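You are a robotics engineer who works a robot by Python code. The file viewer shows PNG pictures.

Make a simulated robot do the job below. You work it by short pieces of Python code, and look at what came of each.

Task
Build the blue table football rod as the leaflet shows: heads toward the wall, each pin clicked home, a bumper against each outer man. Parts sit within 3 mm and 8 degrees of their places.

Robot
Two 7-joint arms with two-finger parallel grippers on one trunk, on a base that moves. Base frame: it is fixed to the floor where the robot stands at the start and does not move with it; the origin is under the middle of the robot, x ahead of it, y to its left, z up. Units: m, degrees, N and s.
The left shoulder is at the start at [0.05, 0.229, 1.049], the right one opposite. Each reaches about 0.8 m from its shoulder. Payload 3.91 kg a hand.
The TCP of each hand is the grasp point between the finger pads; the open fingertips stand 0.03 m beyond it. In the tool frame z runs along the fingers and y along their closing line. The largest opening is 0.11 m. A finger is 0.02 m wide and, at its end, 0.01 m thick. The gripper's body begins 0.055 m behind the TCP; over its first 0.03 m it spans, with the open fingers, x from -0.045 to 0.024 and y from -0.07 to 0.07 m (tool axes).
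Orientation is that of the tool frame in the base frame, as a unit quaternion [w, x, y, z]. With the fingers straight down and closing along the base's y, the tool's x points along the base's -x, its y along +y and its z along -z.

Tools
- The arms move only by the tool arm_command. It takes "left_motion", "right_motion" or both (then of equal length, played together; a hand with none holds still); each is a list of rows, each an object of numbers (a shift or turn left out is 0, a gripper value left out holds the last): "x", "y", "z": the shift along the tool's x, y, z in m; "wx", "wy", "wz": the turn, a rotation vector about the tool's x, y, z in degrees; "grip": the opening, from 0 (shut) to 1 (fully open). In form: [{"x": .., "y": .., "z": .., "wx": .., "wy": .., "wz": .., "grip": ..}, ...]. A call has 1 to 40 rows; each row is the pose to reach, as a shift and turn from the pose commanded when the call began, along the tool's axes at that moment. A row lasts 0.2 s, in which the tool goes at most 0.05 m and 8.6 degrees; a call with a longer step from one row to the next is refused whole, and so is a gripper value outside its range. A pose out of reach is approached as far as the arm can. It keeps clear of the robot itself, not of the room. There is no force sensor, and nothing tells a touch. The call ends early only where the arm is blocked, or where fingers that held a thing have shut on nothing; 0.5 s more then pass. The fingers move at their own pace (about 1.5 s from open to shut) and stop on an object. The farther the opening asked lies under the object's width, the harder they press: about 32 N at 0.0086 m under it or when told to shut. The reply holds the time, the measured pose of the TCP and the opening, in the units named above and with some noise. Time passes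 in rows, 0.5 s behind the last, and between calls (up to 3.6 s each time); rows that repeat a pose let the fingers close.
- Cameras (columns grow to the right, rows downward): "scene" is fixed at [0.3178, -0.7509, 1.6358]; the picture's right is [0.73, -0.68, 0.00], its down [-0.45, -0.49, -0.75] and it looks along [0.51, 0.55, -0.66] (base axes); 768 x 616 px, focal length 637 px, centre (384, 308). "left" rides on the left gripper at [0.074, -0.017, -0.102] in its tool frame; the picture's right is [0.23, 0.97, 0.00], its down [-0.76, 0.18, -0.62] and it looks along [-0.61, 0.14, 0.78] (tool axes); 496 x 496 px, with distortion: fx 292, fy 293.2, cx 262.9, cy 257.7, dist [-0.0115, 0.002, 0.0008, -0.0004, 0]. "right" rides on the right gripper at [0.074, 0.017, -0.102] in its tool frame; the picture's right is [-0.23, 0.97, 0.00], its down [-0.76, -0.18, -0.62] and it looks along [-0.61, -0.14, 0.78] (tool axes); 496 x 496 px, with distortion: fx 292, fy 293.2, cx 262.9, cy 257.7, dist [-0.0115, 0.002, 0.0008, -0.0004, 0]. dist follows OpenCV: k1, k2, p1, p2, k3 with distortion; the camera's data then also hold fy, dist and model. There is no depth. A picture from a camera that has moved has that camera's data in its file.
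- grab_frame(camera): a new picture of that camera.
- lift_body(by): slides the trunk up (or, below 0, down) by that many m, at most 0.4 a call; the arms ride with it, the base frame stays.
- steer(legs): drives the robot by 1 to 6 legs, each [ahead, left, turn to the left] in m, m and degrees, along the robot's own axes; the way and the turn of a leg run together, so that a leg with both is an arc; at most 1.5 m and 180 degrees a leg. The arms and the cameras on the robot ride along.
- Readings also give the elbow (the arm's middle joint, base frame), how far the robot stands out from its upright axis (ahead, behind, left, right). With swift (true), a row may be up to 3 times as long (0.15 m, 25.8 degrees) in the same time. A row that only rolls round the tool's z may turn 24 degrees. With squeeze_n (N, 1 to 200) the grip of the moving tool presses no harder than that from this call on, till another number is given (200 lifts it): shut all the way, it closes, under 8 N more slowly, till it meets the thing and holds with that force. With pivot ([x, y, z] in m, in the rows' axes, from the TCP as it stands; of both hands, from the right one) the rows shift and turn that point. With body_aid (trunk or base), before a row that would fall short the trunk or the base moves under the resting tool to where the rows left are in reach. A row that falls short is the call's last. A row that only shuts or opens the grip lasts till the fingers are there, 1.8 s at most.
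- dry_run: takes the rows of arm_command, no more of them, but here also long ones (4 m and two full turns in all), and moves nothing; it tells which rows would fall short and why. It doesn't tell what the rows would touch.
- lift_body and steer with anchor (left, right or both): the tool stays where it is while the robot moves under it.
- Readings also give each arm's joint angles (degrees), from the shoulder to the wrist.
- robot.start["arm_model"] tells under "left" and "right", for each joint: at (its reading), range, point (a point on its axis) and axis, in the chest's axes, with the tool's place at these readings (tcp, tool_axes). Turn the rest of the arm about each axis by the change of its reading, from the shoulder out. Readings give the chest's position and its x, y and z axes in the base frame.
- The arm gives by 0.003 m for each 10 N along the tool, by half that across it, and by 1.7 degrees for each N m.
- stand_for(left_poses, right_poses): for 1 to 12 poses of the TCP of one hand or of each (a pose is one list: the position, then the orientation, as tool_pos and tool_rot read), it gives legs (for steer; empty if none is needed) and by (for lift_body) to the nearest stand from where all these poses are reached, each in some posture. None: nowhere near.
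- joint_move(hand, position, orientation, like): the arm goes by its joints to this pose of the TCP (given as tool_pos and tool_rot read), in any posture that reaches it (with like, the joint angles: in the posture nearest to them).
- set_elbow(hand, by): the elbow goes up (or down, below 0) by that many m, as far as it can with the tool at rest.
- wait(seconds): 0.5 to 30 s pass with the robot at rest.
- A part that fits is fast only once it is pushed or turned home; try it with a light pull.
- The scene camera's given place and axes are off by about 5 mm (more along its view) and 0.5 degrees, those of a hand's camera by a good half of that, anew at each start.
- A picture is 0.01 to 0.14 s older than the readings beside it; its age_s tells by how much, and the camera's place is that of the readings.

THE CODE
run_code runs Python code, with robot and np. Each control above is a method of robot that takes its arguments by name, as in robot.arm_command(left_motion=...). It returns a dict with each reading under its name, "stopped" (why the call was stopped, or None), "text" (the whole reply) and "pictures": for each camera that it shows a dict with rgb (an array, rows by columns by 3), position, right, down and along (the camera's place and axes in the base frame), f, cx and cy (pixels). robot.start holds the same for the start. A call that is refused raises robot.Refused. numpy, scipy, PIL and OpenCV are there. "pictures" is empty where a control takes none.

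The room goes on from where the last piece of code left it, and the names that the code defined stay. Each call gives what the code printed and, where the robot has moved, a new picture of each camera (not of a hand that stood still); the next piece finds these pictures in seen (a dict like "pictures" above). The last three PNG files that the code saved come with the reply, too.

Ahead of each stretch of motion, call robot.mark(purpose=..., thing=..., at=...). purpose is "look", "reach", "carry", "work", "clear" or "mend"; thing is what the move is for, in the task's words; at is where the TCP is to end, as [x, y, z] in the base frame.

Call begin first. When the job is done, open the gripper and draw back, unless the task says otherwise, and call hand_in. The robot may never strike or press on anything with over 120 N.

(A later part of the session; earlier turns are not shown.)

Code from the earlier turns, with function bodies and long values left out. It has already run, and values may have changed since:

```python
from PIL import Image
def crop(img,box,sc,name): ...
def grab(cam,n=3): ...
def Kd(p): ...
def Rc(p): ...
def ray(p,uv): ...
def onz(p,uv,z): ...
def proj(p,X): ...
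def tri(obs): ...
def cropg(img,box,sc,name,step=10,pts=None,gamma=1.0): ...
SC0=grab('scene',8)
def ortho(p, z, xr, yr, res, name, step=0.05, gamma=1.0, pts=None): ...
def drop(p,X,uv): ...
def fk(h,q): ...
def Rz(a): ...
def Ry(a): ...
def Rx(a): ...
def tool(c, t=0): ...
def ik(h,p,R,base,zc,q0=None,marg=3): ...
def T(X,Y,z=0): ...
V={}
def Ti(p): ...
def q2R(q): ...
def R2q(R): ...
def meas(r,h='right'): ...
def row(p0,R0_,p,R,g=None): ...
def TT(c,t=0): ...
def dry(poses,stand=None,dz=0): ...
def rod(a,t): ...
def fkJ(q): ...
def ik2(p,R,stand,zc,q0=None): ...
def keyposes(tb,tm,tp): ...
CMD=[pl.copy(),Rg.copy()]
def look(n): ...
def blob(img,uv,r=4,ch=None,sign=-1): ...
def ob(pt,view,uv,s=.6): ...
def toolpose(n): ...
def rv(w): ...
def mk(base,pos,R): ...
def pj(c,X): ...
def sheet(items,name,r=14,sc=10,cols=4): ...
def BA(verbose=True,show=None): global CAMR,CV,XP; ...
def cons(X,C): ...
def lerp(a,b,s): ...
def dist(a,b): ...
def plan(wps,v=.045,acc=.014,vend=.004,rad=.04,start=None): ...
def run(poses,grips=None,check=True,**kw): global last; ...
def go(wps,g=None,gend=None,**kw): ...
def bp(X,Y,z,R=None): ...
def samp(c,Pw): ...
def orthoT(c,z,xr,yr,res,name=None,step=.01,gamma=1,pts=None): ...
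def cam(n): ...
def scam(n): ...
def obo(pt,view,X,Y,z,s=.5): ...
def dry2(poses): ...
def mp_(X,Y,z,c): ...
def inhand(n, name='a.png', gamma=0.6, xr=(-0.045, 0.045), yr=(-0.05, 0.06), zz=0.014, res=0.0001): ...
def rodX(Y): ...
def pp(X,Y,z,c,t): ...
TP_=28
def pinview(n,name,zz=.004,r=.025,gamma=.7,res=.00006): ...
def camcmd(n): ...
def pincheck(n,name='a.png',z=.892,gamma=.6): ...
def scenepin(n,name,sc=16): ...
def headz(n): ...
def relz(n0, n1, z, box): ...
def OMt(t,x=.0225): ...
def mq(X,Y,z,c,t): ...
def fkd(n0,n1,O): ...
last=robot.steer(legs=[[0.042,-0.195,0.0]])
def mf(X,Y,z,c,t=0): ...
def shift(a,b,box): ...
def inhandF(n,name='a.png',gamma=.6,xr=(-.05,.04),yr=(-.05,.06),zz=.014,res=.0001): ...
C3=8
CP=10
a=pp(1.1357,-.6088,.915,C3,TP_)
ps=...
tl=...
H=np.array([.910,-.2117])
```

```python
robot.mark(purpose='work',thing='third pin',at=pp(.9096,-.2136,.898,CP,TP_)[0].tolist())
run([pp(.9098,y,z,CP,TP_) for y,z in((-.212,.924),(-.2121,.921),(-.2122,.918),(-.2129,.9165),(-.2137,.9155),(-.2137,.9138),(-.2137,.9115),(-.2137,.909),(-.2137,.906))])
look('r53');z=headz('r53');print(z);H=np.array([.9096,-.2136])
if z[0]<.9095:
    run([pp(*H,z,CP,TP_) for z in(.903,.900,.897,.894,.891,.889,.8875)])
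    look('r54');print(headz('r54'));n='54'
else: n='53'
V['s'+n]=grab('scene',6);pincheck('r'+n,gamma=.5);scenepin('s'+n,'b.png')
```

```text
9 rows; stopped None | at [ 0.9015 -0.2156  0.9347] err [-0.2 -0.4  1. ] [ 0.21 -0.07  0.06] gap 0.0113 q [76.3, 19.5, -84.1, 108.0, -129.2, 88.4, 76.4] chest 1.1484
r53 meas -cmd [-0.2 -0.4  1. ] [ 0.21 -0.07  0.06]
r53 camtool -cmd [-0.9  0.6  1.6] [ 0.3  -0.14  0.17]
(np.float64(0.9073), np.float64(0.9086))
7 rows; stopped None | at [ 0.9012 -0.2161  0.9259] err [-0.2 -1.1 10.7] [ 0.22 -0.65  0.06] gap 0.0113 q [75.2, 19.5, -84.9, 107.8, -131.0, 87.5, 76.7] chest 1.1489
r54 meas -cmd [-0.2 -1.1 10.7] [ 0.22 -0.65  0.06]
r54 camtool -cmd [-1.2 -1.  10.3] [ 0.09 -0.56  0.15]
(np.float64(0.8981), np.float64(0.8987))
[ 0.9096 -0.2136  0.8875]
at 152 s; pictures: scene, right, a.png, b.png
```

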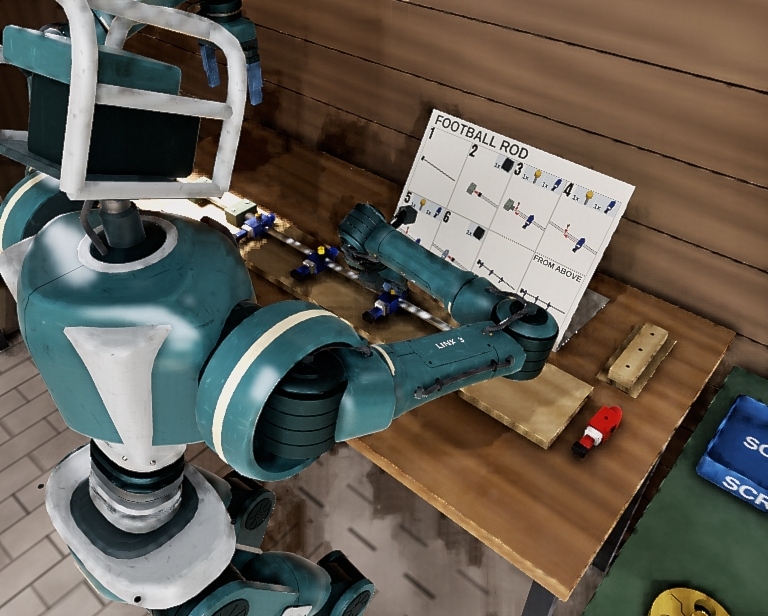

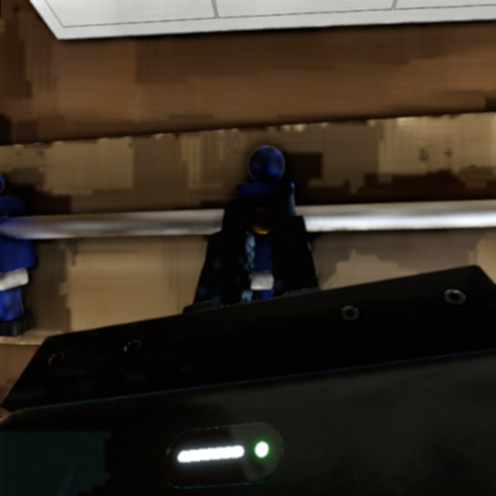

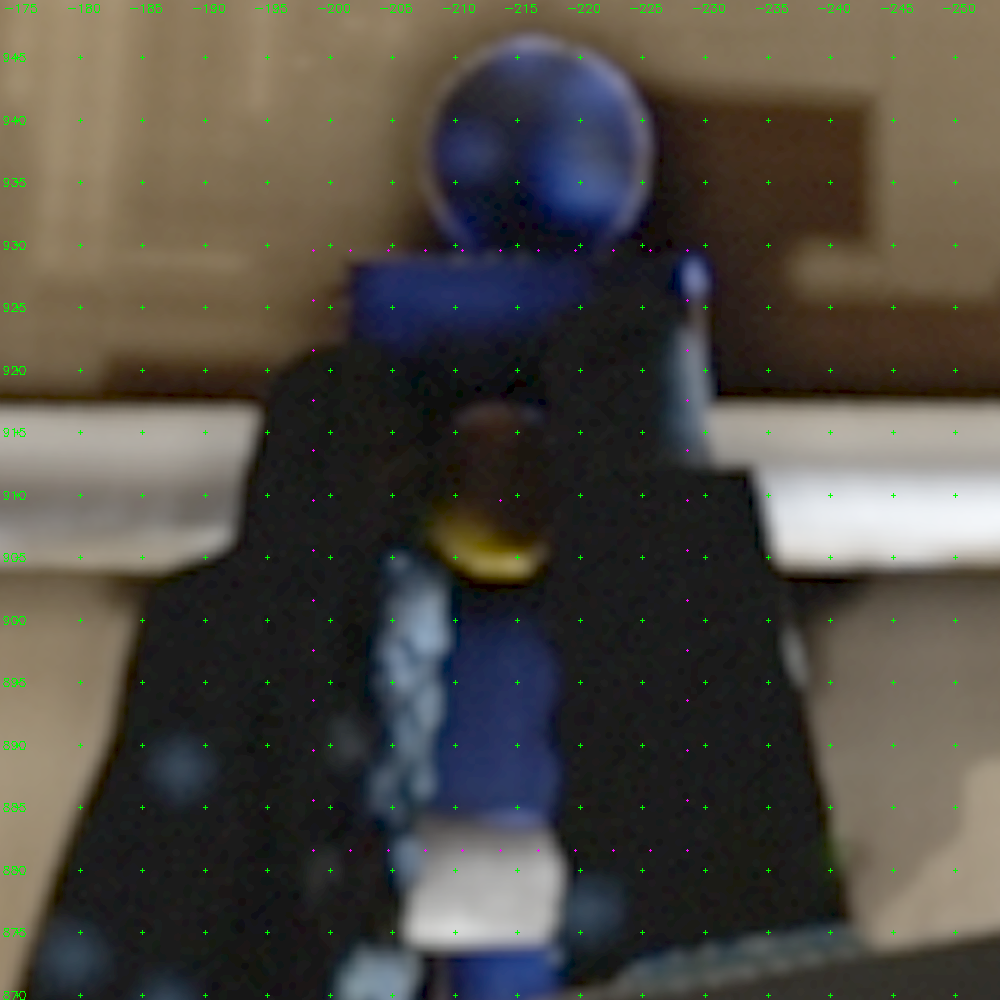

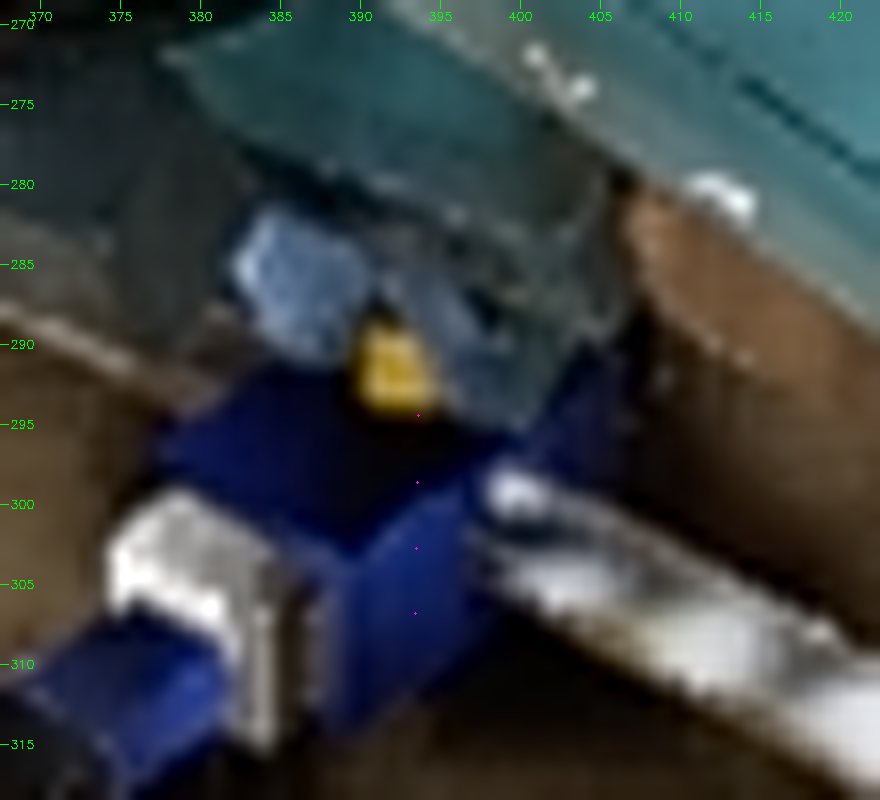

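```python
H=np.array([.9092,-.214])
run([pp(*H,z,CP,TP_) for z in(.892,.897,.9005,.9027)])
look('r55');print(headz('r55'))
for nm,box in dict(man2=(2,190,45,335),leaf=(30,4,100,50),leaf2=(380,2,420,32),head=(238,138,295,200)).items():
    try:print(nm,shift('r54','r55',box))
    except Exception as e:print(nm,'fail')
print(Ti(XP['b1']))
print(dry2([pp(.9,-.21,.955,CP,28),bp(.695,-.081,.92,TT(69,30)),bp(.695,-.081,.86,TT(69,30)),bp(.70,-.085,.93,TT(69,30)),bp(.909,-.482,.935),bp(.909,-.478,.88),bp(.909,-.238,.88)]))
```

```text
4 rows; stopped None | at [ 0.9017 -0.2163  0.9262] err [ 0.7 -0.8 -4.2] [0.19 0.41 0.06] gap 0.0113 q [75.5, 19.6, -84.6, 107.8, -129.8, 87.8, 76.3] chest 1.1474
r55 meas -cmd [ 0.7 -0.8 -4.2] [0.19 0.41 0.06]
r55 camtool -cmd [-0.6 -0.2 -3.6] [0.14 0.34 0.26]
(np.float64(0.8988), np.float64(0.9005))
man2 (0.975, array([-0.8 , -0.47]))
leaf (0.999, array([-3.04, -2.93]))
leaf2 (0.979, array([ 0.56, -2.41]))
head (0.92, array([-0.19, -0.63]))
[ 0.6954 -0.0813  0.8599]
every row is in reach
at 153 s; pictures: scene
```

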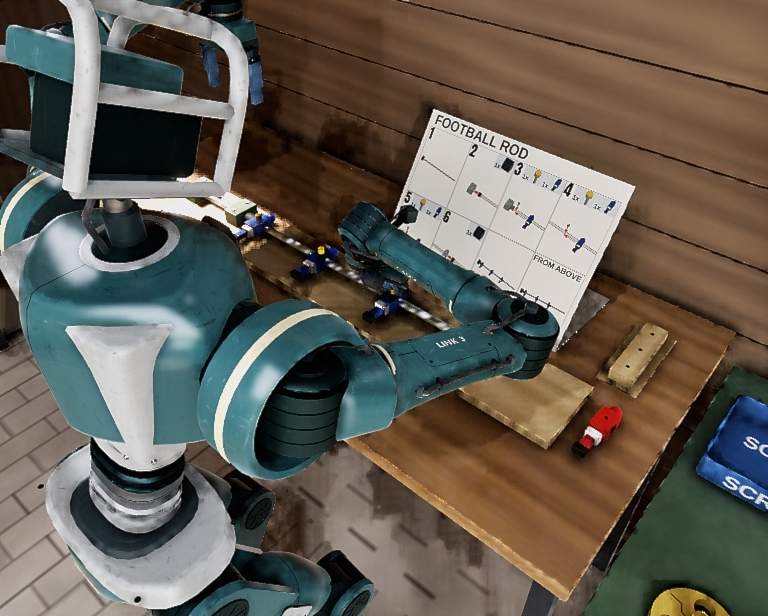

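```python
TB=20;OB=np.array([.0044,0,.0248]);Rb=TT(90.2,TB)
print(dry2([pp(.9,-.21,.955,CP,28),bp(.695,-.081,.91,TT(69,TB)),bp(.695,-.081,.86,TT(69,TB)),bp(.70,-.085,.93,TT(69,TB)),bp(.909,-.482,.935),bp(.909,-.478,.88),bp(.909,-.238,.88)]))
p1=pp(*H,.899,CP,TP_)
robot.mark(purpose='clear',thing='third pin',at=(p1[0]+[0,0,.05]).tolist())
run([p1,p1],{1:.03/.11})
robot.mark(purpose='reach',thing='second bumper',at=bp(.6954,-.0813,.8596,TT(69,TB))[0].tolist())
go([pp(.903,-.212,.955,CP+2,28),bp(.6954,-.0813,.905,TT(69,TB))],g=.048)
look('r56');V['r56']['rgb']=grab('right',8)['rgb'];V['s56']=grab('scene',6)
orthoT(camcmd('r56'),.8596,(.66,.73),(-.116,-.046),.00008,'a.png',gamma=.5,step=.005)
cropg(V['s56']['rgb'],(285,235,425,330),8,'b.png',10,gamma=.7)
```

```text
every row is in reach
2 rows; stopped None | at [ 0.9016 -0.2174  0.927 ] err [ 0.5 -1.9  0.3] [-0.01 -0.32  0.01] gap 0.0308 q [75.4, 19.7, -84.7, 108.1, -130.5, 87.8, 76.5] chest 1.1495
13 rows; stopped None | at [ 0.6906 -0.0931  0.9255] err [-0.3 -0.  -1.3] [-0.01 -0.16  0.25] gap 0.0486 q [76.2, 0.3, -90.1, 119.1, -117.3, 83.4, 48.8] chest 1.1496
r56 meas -cmd [-0.3 -0.  -1.3] [-0.01 -0.16  0.25]
r56 camtool -cmd [ 0.  -0.8 -0.3] [-0.13 -0.29  0.26]
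at 156 s; pictures: scene, right, a.png, b.png
```

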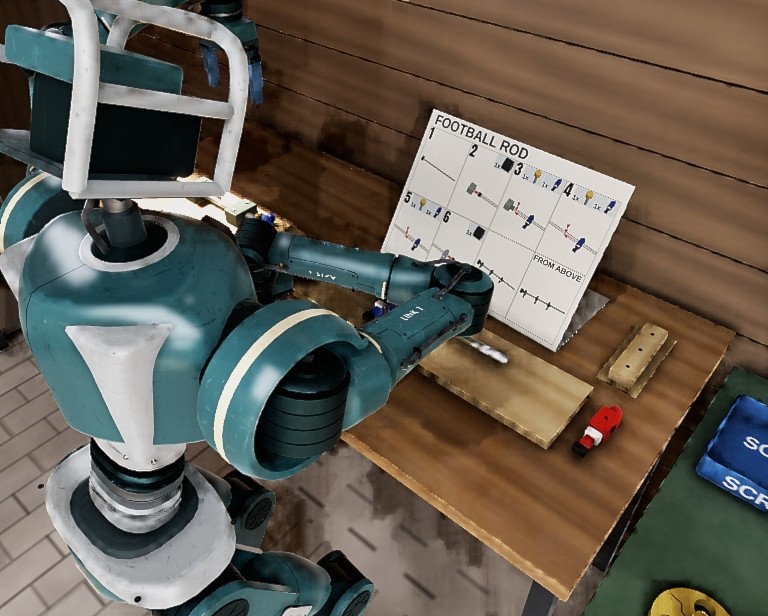

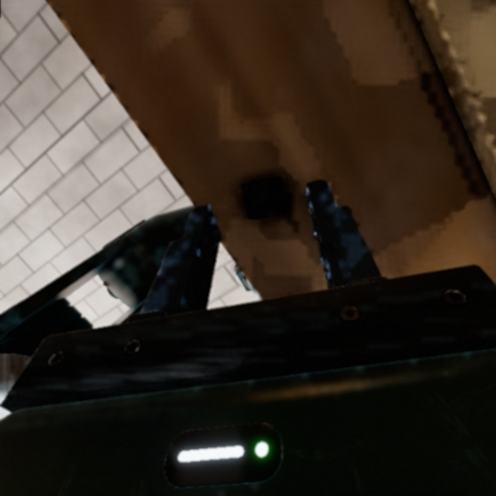

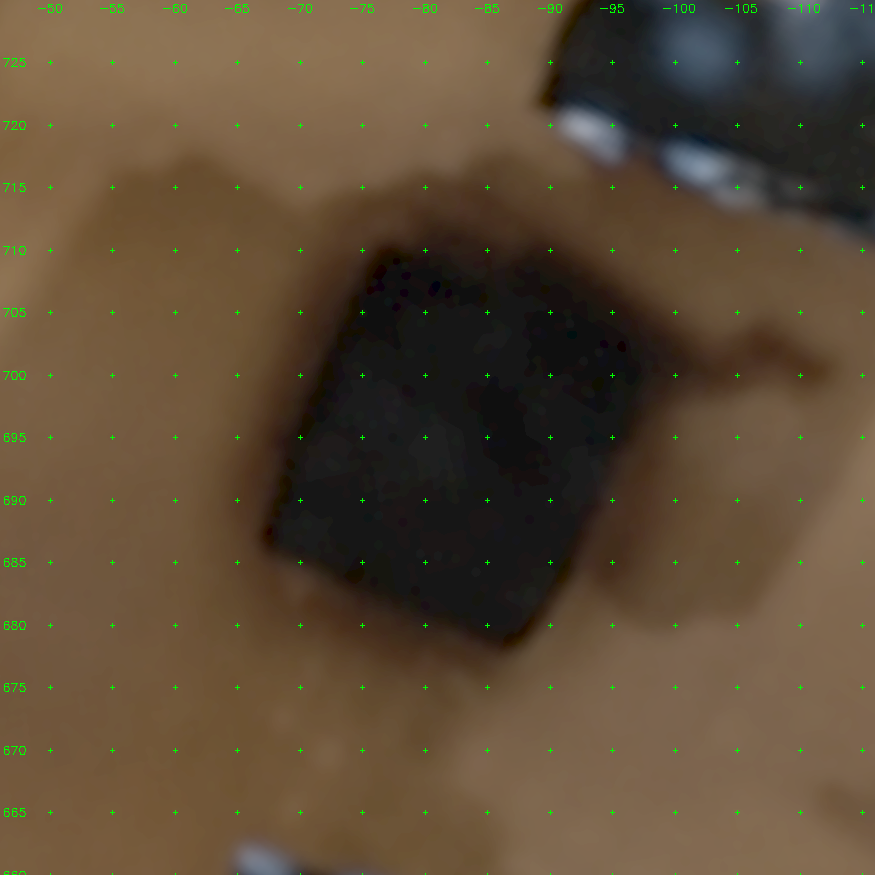

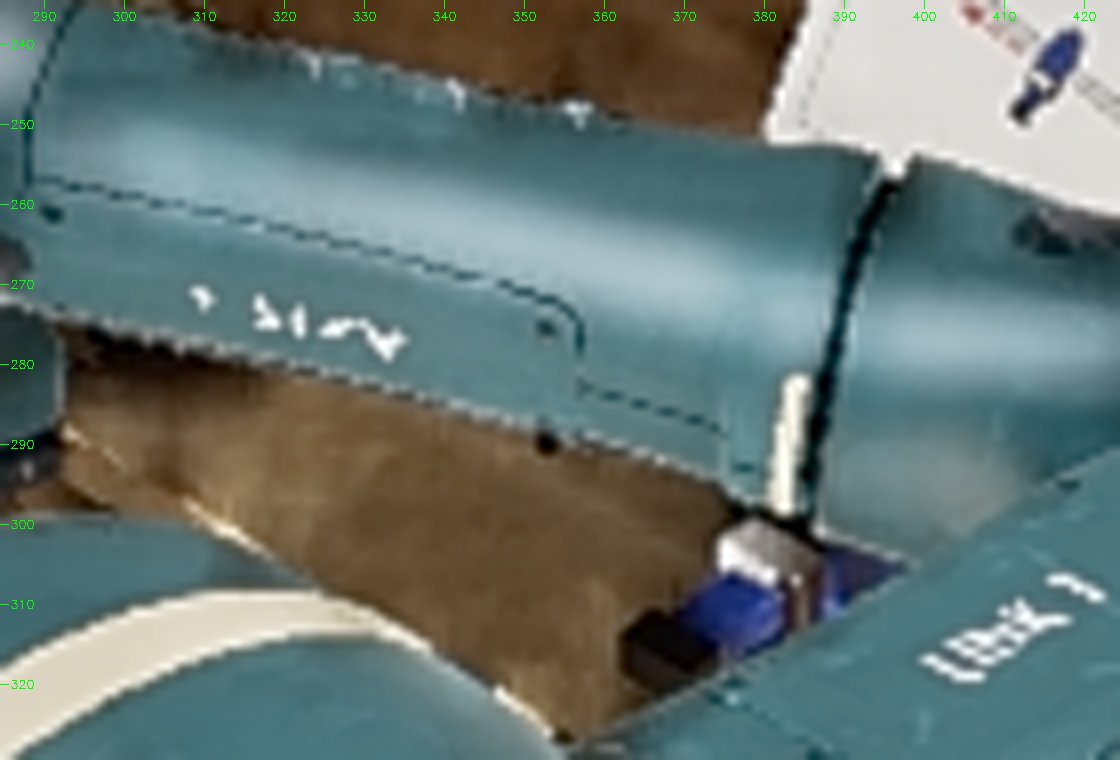

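```python
go([bp(.6947,-.0818,.86,TT(68.3,TB))],g=.042,gend=0,v=.016,acc=.008,vend=.003)
look('r57')
def inhandB(n,name='a.png',gamma=.5,xr=(-.035,.035),yr=(-.03,.08),zz=0,res=.0001):
    R=TT(90,TB);p=-R@OB;c=mk(V[n],p+R@CAMR['position'],R@CAMR['R'])
    orthoT(c,zz,xr,yr,res,name,gamma=gamma);return c
print(Ti(inhandB('r57')['position']))
```

```text
8 rows; stopped None | at [ 0.691  -0.0956  0.882 ] err [ 0.9 -2.   0.2] [ 0.3  -0.01  0.15] gap 0.0254 q [72.0, 1.5, -95.8, 117.6, -124.0, 79.3, 49.1] chest 1.1496
r57 meas -cmd [ 0.9 -2.   0.2] [ 0.3  -0.01  0.15]
r57 camtool -cmd [ 0.8 -1.1 -0.9] [ 0.33 -0.08  0.13]
[0.0186 0.0206 0.1437]
at 159 s; pictures: scene, right, a.png
```

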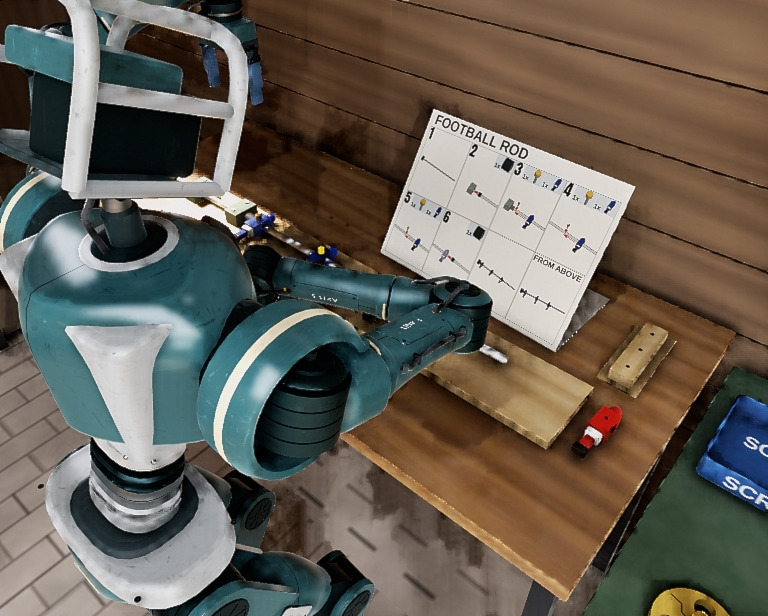

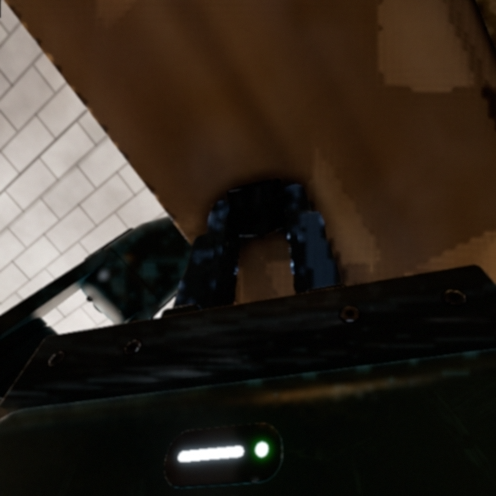

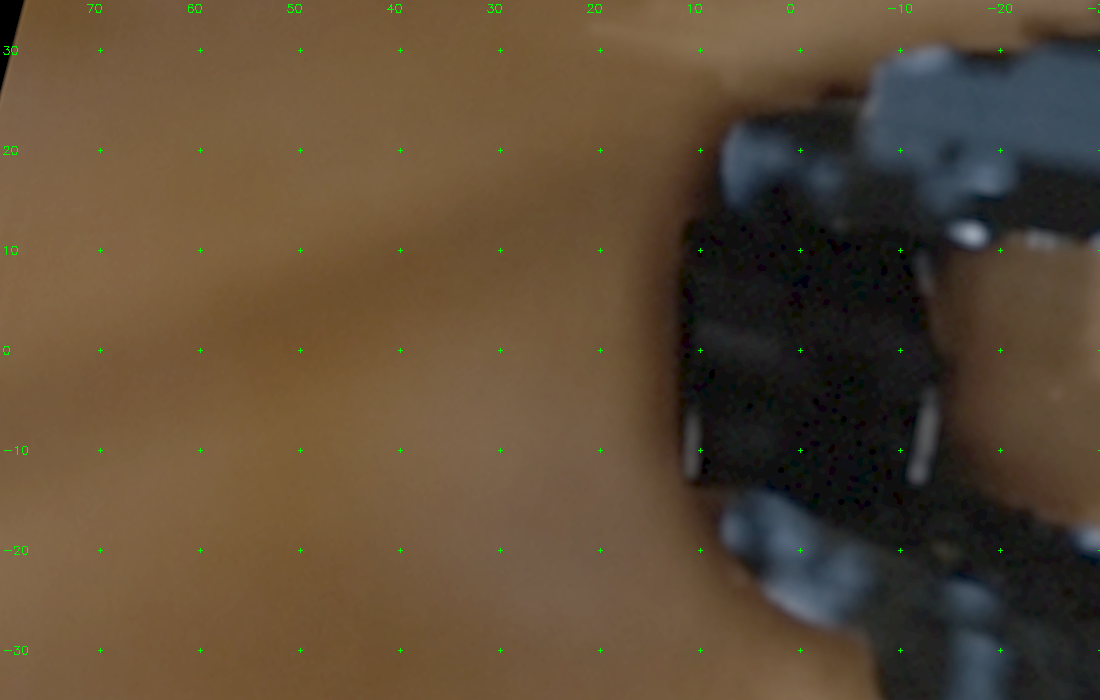

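```python
ZB=.8795
robot.mark(purpose='carry',thing='second bumper',at=bp(.9092,-.478,ZB)[0].tolist())
go([bp(.70,-.088,.93,TT(70,TB)),bp(.905,-.484,.93),bp(.9092,-.478,ZB)],rad=.04,vend=.003)
look('r58');V['s58']=grab('scene',6);inhandB('r58',gamma=.6)
cropg(V['s58']['rgb'],(470,320,560,400),10,'b.png',5,gamma=.6)
```

```text
17 rows; stopped None | at [ 0.9117 -0.4902  0.8997] err [ 2.5  0.4 -1.6] [ 0.05 -0.42  0.11] gap 0.0254 q [72.1, 60.7, -79.0, 94.9, -82.0, 75.1, -59.7] chest 1.1501
r58 meas -cmd [ 2.5  0.4 -1.6] [ 0.05 -0.42  0.11]
r58 camtool -cmd [ 1.5 -0.6 -0.7] [ 0.1  -0.46  0.3 ]
at 163 s; pictures: scene, right, a.png, b.png
```

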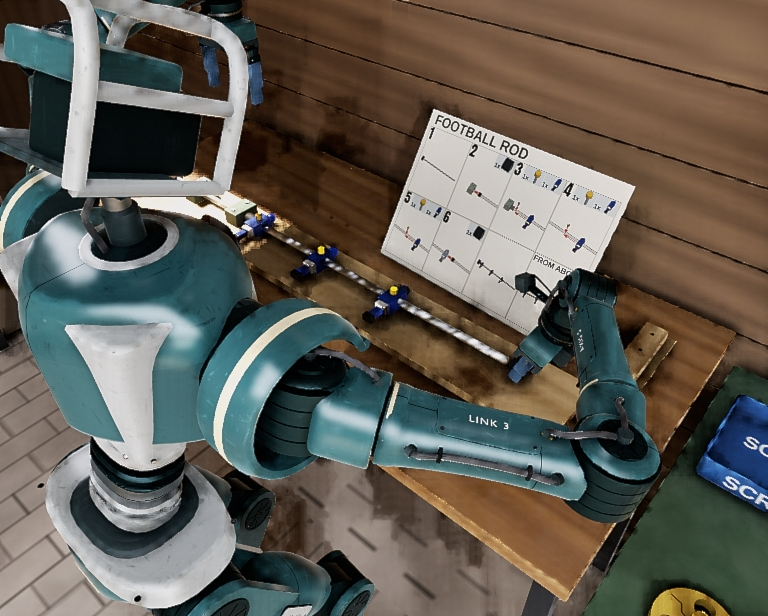

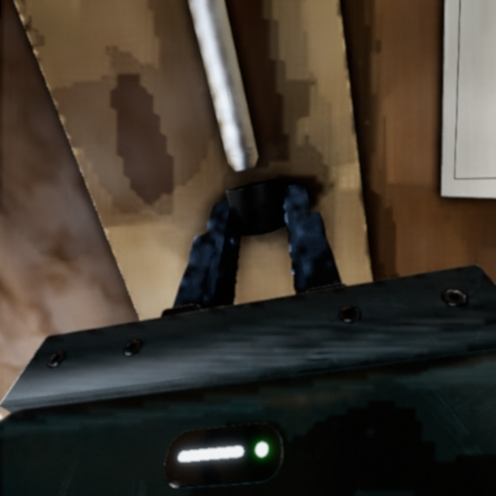

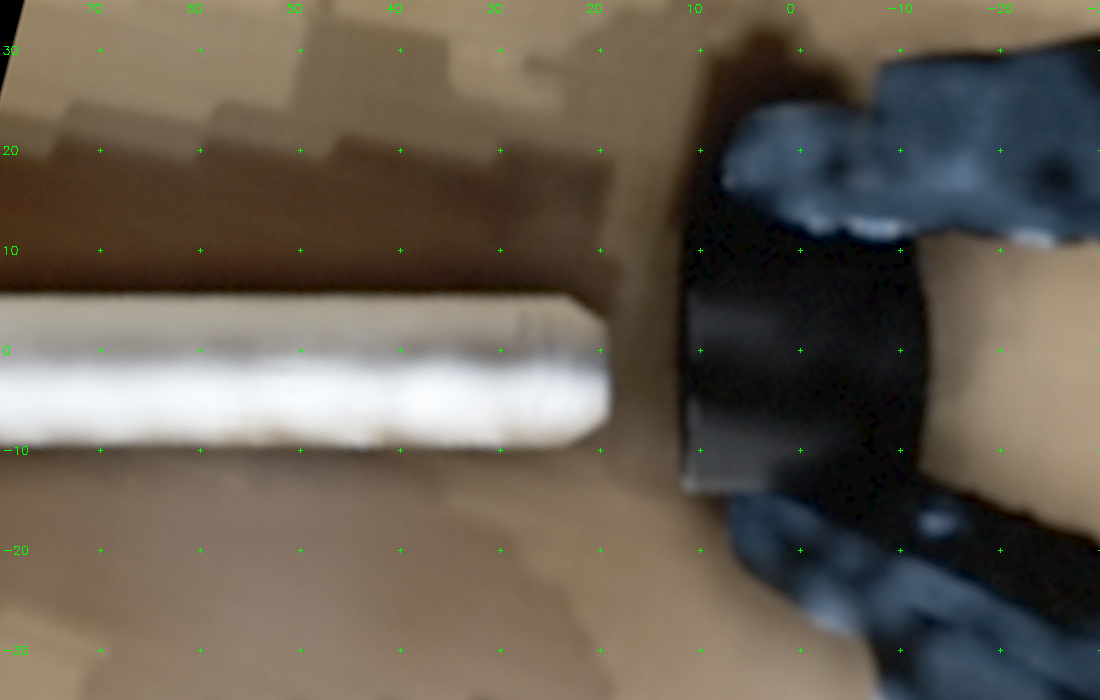

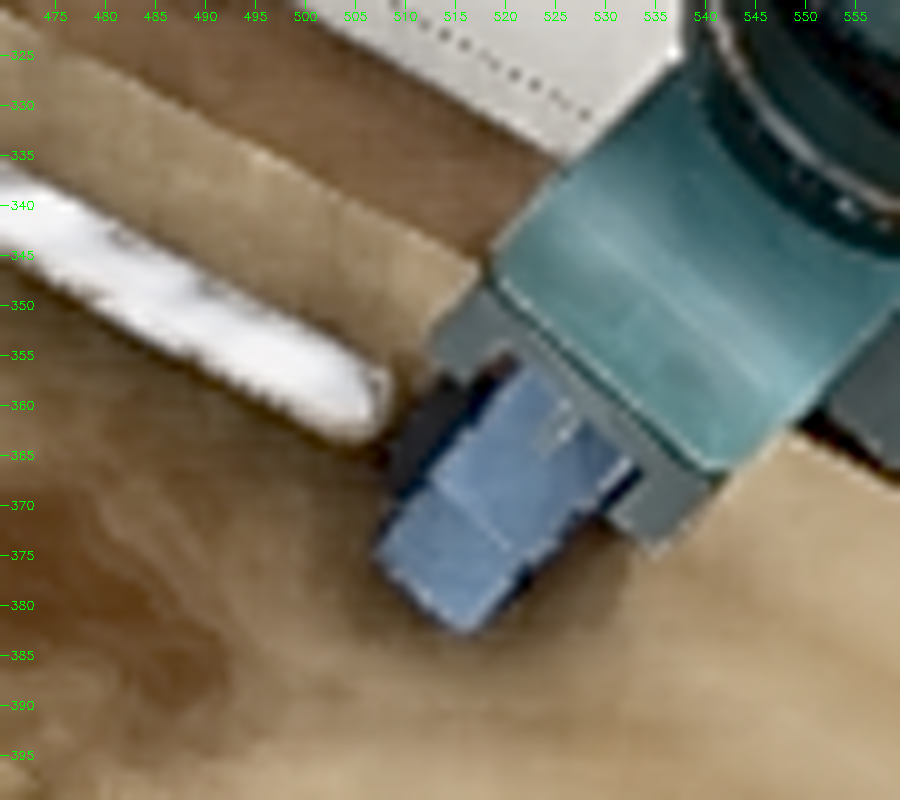

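```python
ZB=.8802
robot.mark(purpose='work',thing='second bumper',at=bp(.908,-.239,ZB)[0].tolist())
go([bp(.9078,-.472,ZB),bp(.9077,-.435,ZB)],v=.007,acc=.004,vend=.005,rad=.002)
look('r59');inhandB('r59',gamma=.6,yr=(-.04,.07))
```

```text
8 rows; stopped None | at [ 0.9107 -0.4497  0.9013] err [ 2.9 -2.1 -0.7] [ 0.22 -0.24 -0.03] gap 0.0254 q [72.4, 56.6, -79.2, 97.7, -84.4, 74.5, -52.5] chest 1.1501
r59 meas -cmd [ 2.9 -2.1 -0.7] [ 0.22 -0.24 -0.03]
r59 camtool -cmd [ 2.  -1.5 -0.9] [-0.01 -0.13  0.19]
at 164 s; pictures: scene, right, a.png
```

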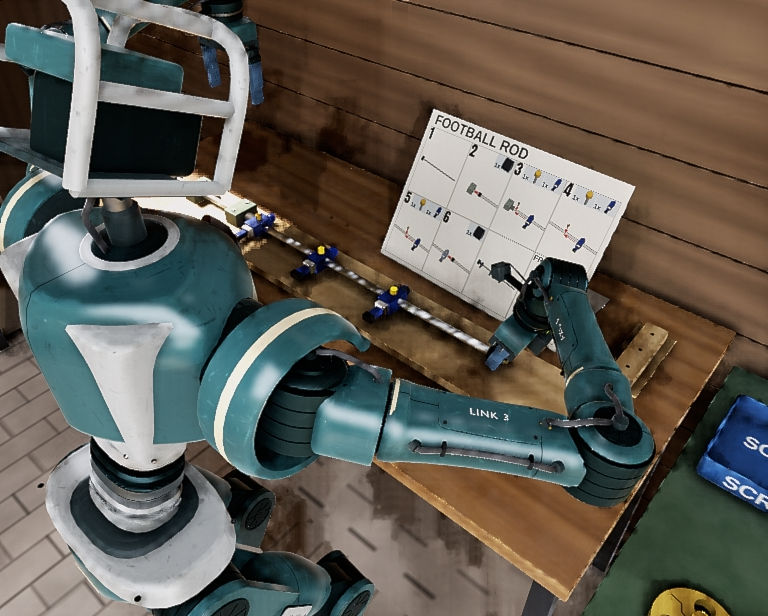

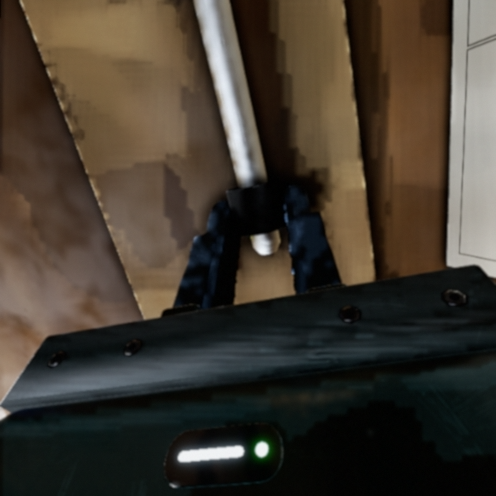

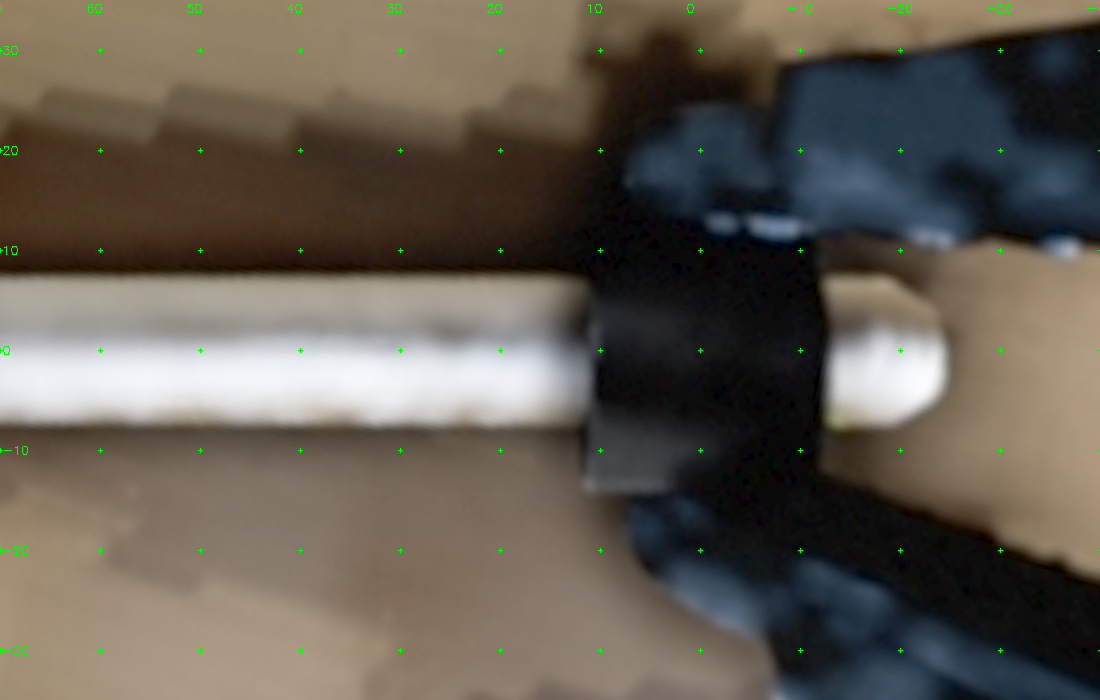

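```python
go([bp(.9084,-.2365,.8798)],v=.02,acc=.005,vend=.002)
look('r60');V['r60']['rgb']=grab('right',8)['rgb'];inhandB('r60',gamma=.45,yr=(-.04,.07))
```

```text
15 rows; stopped None | at [ 0.9091 -0.2514  0.901 ] err [ 0.6 -2.3 -0.6] [-0.34  0.02  0.1 ] gap 0.0254 q [75.5, 28.9, -83.5, 93.8, -93.6, 72.7, -27.7] chest 1.1506
r60 meas -cmd [ 0.6 -2.3 -0.6] [-0.34  0.02  0.1 ]
r60 camtool -cmd [ 0.7 -3.  -1.5] [-0.26  0.    0.18]
at 168 s; pictures: scene, right, a.png
```

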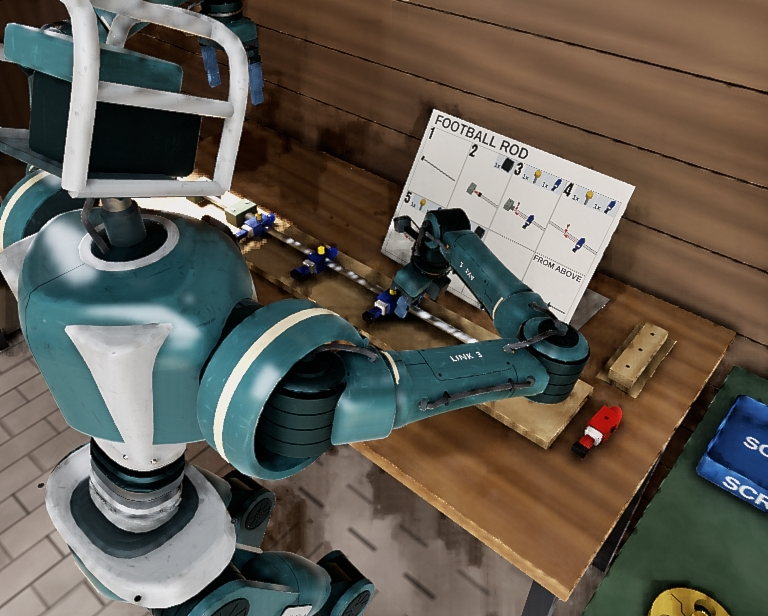

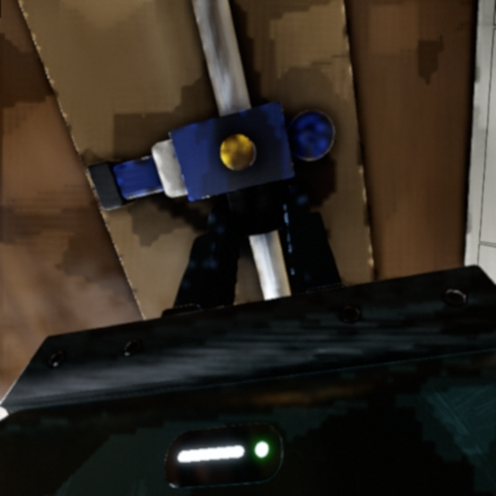

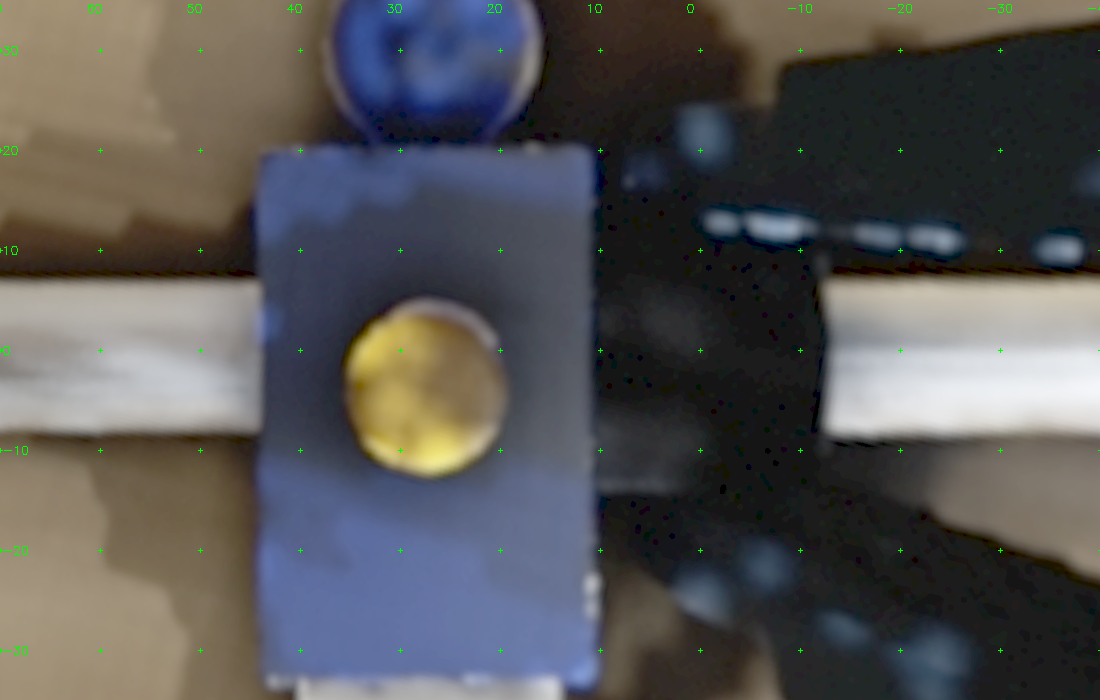

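```python
p1=bp(.9086,-.2385,.8796)
end=bp(.80,-.36,1.0,TT(75,10))
robot.mark(purpose='clear',thing='second bumper',at=end[0].tolist())
run([p1,p1],{1:.046/.11})
ps=plan([bp(.9086,-.245,.945),end],rad=.03);run(ps,{3:1.0})
look('r61');V['r61']['rgb']=grab('right',8)['rgb'];V['s61']=grab('scene',8);V['l61']=grab('left',6);V['l61']['meas']=meas(last,'left')
orthoT(cam('r61'),.892,(.82,.96),(-.29,-.15),.00016,'a.png',gamma=.5)
cropg(V['l61']['rgb'],(60,10,330,140),4,'b.png',10,gamma=.6)
d=np.abs(V['s61']['rgb'].astype(int)-SC0['rgb']).astype(np.uint8);Image.fromarray(np.hstack([SC0['rgb'][90:470,360:700],V['s61']['rgb'][90:470,360:700],V['s51']['rgb'][90:470,360:700]])).save('c.png')
```

```text
2 rows; stopped None | at [ 0.9105 -0.2513  0.9014] err [ 1.8 -0.2  0. ] [ 0.2  -0.58  0.08] gap 0.0465 q [75.5, 29.1, -83.4, 94.1, -93.8, 72.3, -27.7] chest 1.1503
9 rows; stopped None | at [ 0.798  -0.3668  1.0229] err [ 0.2  1.5 -0.8] [ 0.46 -0.26 -0.02] gap 0.1101 q [88.4, 52.7, -75.7, 126.8, -82.8, 90.7, -0.4] chest 1.1503
r61 meas -cmd [ 0.2  1.5 -0.8] [ 0.46 -0.26 -0.02]
r61 camtool -cmd [-1.2  0.1 -1.7] [ 0.33 -0.13  0.16]
at 171 s; pictures: scene, right, a.png, b.png, c.png
```

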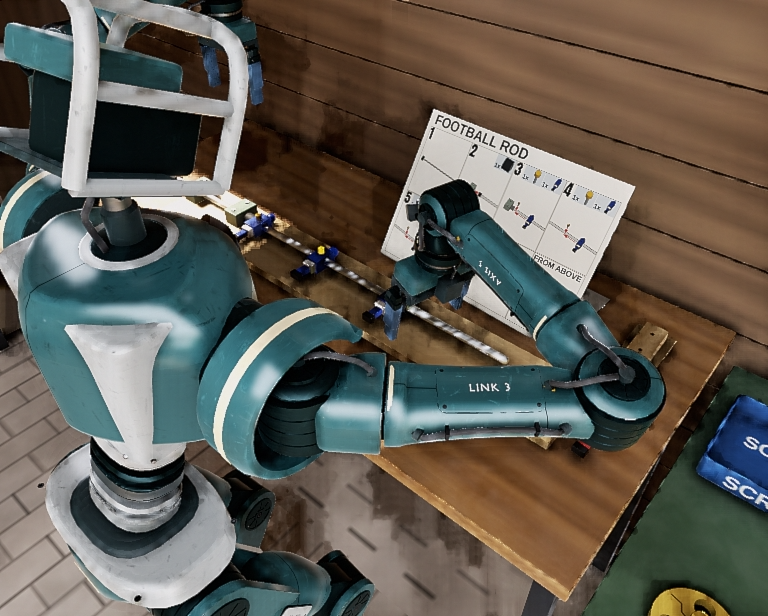

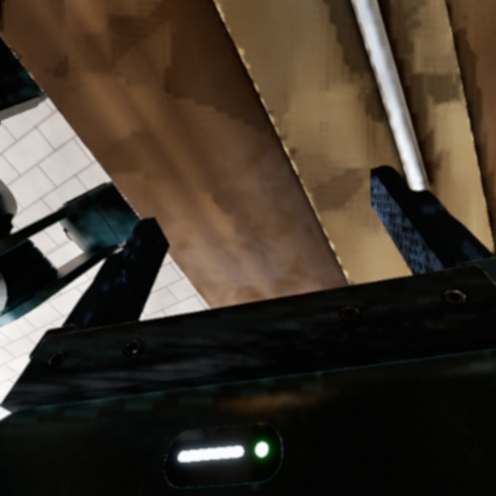

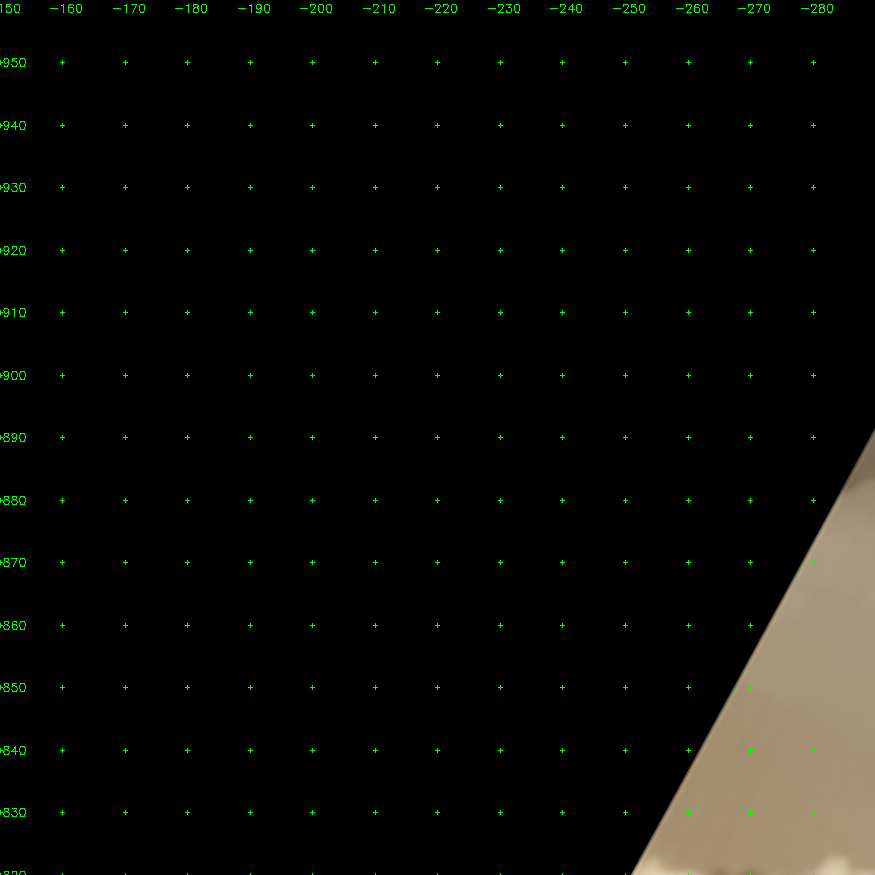

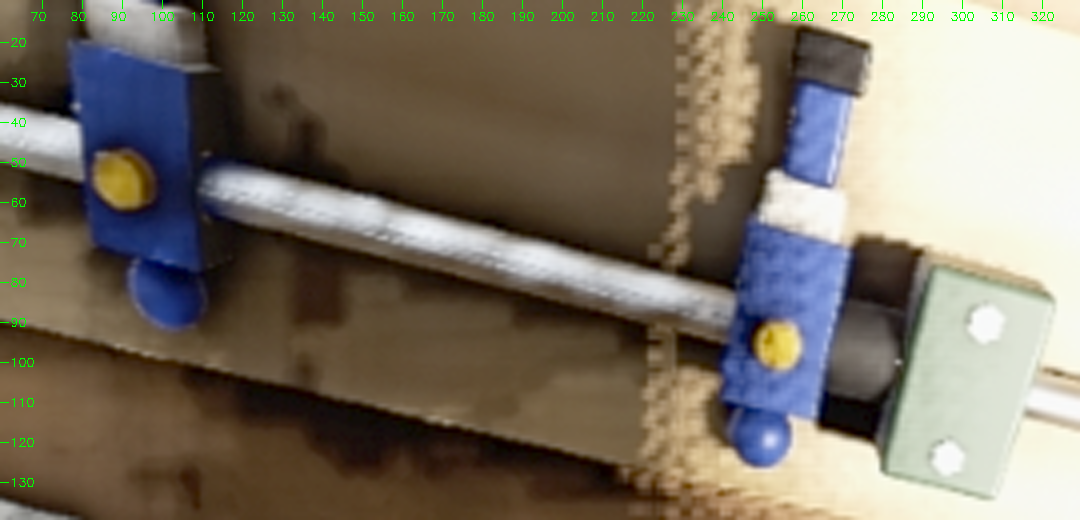

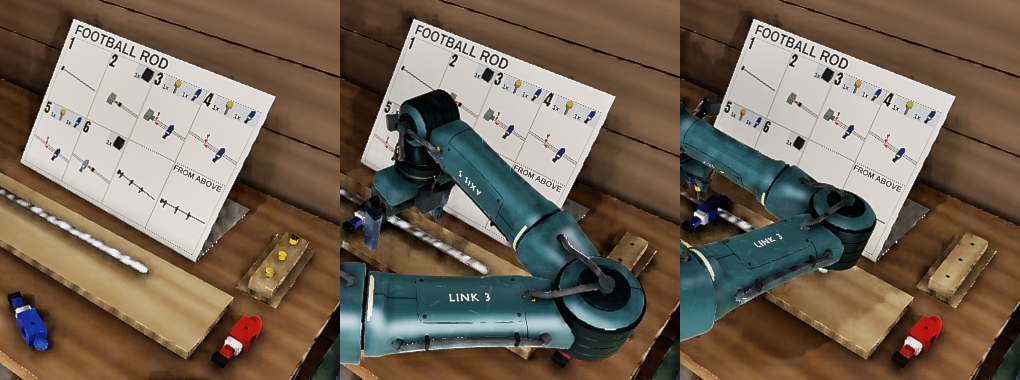

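```python
end=bp(.82,-.31,1.04,TT(72,26))
robot.mark(purpose='look',thing='second bumper',at=end[0].tolist())
go([end],v=.035)
look('r62');V['r62']['rgb']=grab('right',10)['rgb'];V['s62']=grab('scene',8)
orthoT(cam('r62'),.892,(.82,.96),(-.29,-.15),.00016,'a.png',gamma=.45)
# pin heads: height of their centres in the scene picture, taken over the known holes
img=V['s58']['rgb'].astype(float);yel=np.clip((img[...,0]+img[...,1])/2-img[...,2]-60,0,40)
for k in('h2','h3'):
    u,v=pj(CV['s'],XP[k]+[0,0,.011])[0];yy,xx=np.mgrid[:616,:768];w=yel*(np.hypot(xx-u,yy-v)<7);c_=np.array([(w*xx).sum(),(w*yy).sum()])/w.sum()
    zs=np.arange(0,.03,.0002);e=[np.linalg.norm(pj(CV['s'],XP[k]+[0,0,z])[0]-c_) for z in zs];print(k,XP[k][2]+zs[np.argmin(e)],min(e))
```

```text
6 rows; stopped None | at [ 0.8157 -0.325   1.0602] err [ 0.2 -0.9 -0.2] [-0.02 -0.27 -0.17] gap 0.1101 q [88.5, 52.3, -71.3, 125.8, -81.5, 78.6, 2.4] chest 1.1501
r62 meas -cmd [ 0.2 -0.9 -0.2] [-0.02 -0.27 -0.17]
r62 camtool -cmd [ 0.8 -1.3  0. ] [ 0.01 -0.21  0.12]
h2 0.9014076373923714 0.07306932578381833
h3 0.8993676111106481 0.10429387933513364
at 172 s; pictures: scene, right, a.png
```

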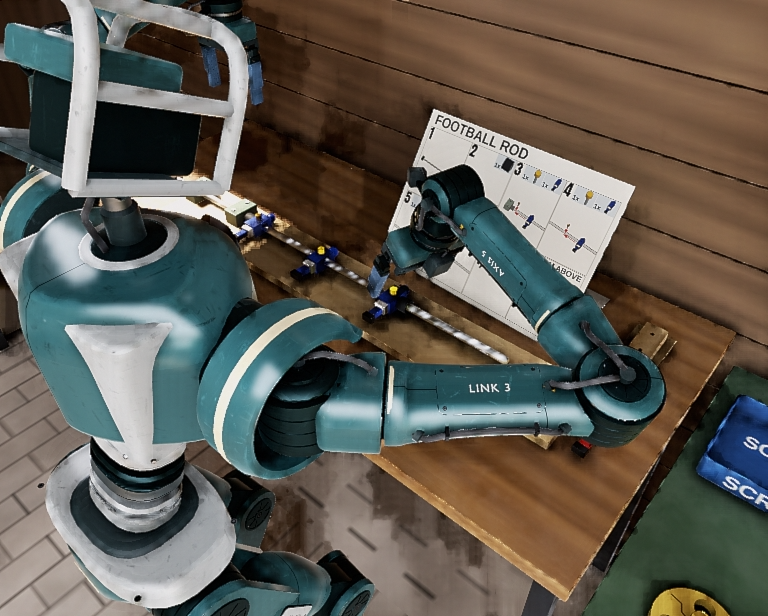

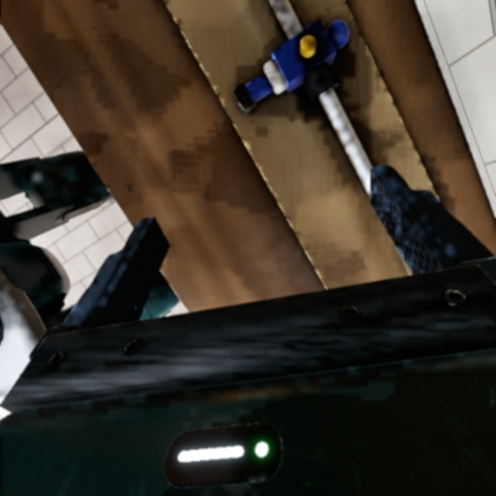

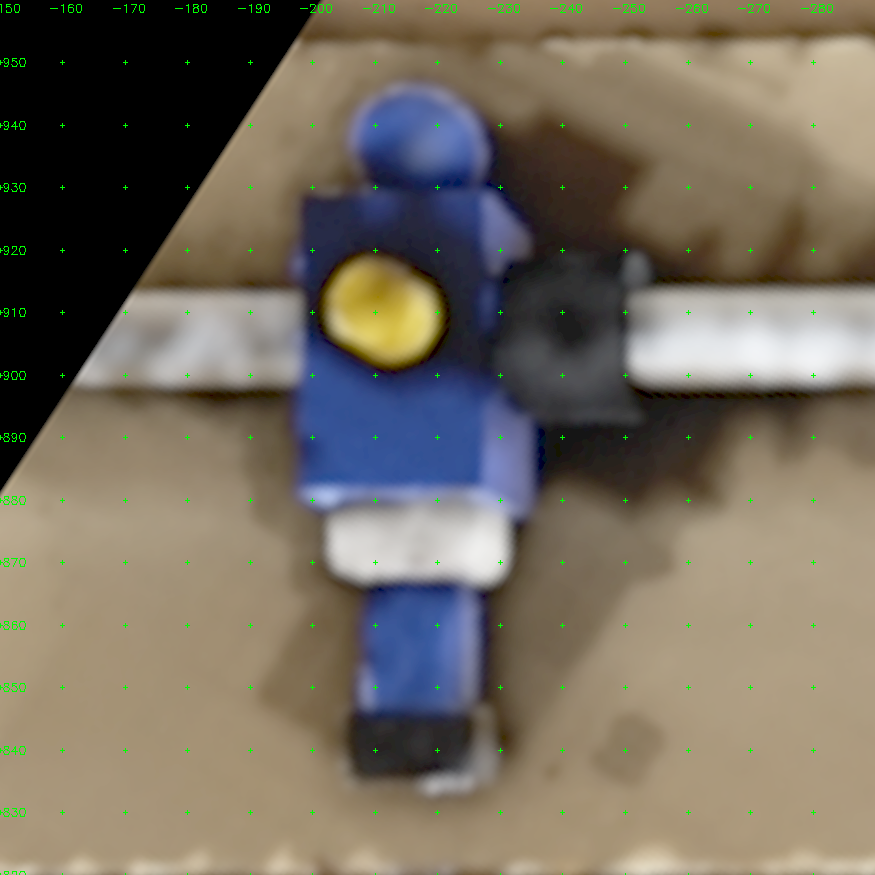

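```python
tl=[orthoT(cam(n),.8925,(.875,.935),(y-.03,y+.03),.0001,gamma=g,step=.005)[:599,:599] for n,y,g in(('r33',.1565,.8),('r51',-.0283,.55))]
Image.fromarray(np.hstack(tl)).save('a.png')
V['l27']['meas']=V['l20']['meas']
cl=dict(CV['l20']);cl['rgb']=V['l27']['rgb']
p0,R0_=CV['l20']['tool'];Mp=R0_.T@(cl['position']-p0);MR=R0_.T@cl['R']
p,R,_=toolpose('l61');c2=mk(V['l61'],p+R@Mp,R@MR);c3=dict(c2);c3['rgb']=V['l42']['rgb']
print(Ti(cl['position']),Ti(c2['position']),Ti(cam('r33')['position']),Ti(cam('r51')['position']))
tl=[orthoT(c,.8925,(.875,.935),(y-.03,y+.03),.00015,gamma=g,step=.005)[:399,:399] for c,y,g in((cl,.1565,.8),(c2,-.0283,.55),(c3,-.0283,.55))]
Image.fromarray(np.hstack(tl)).save('b.png')
its=[]
for s_ in('s58','s62'):
    for k in('h1','h2','h3'):its.append((s_,tuple(pj(CV['s'],XP[k]+[0,0,.012])[0]),.65))
sheet(its,'c.png',r=12,sc=15,cols=3)
```

```text
[0.7996 0.3416 1.2904] [0.8398 0.1509 1.2909] [ 0.8925 -0.0392  1.0874] [ 0.8916 -0.2184  1.0936]
at 172 s; pictures: a.png, b.png, c.png
```

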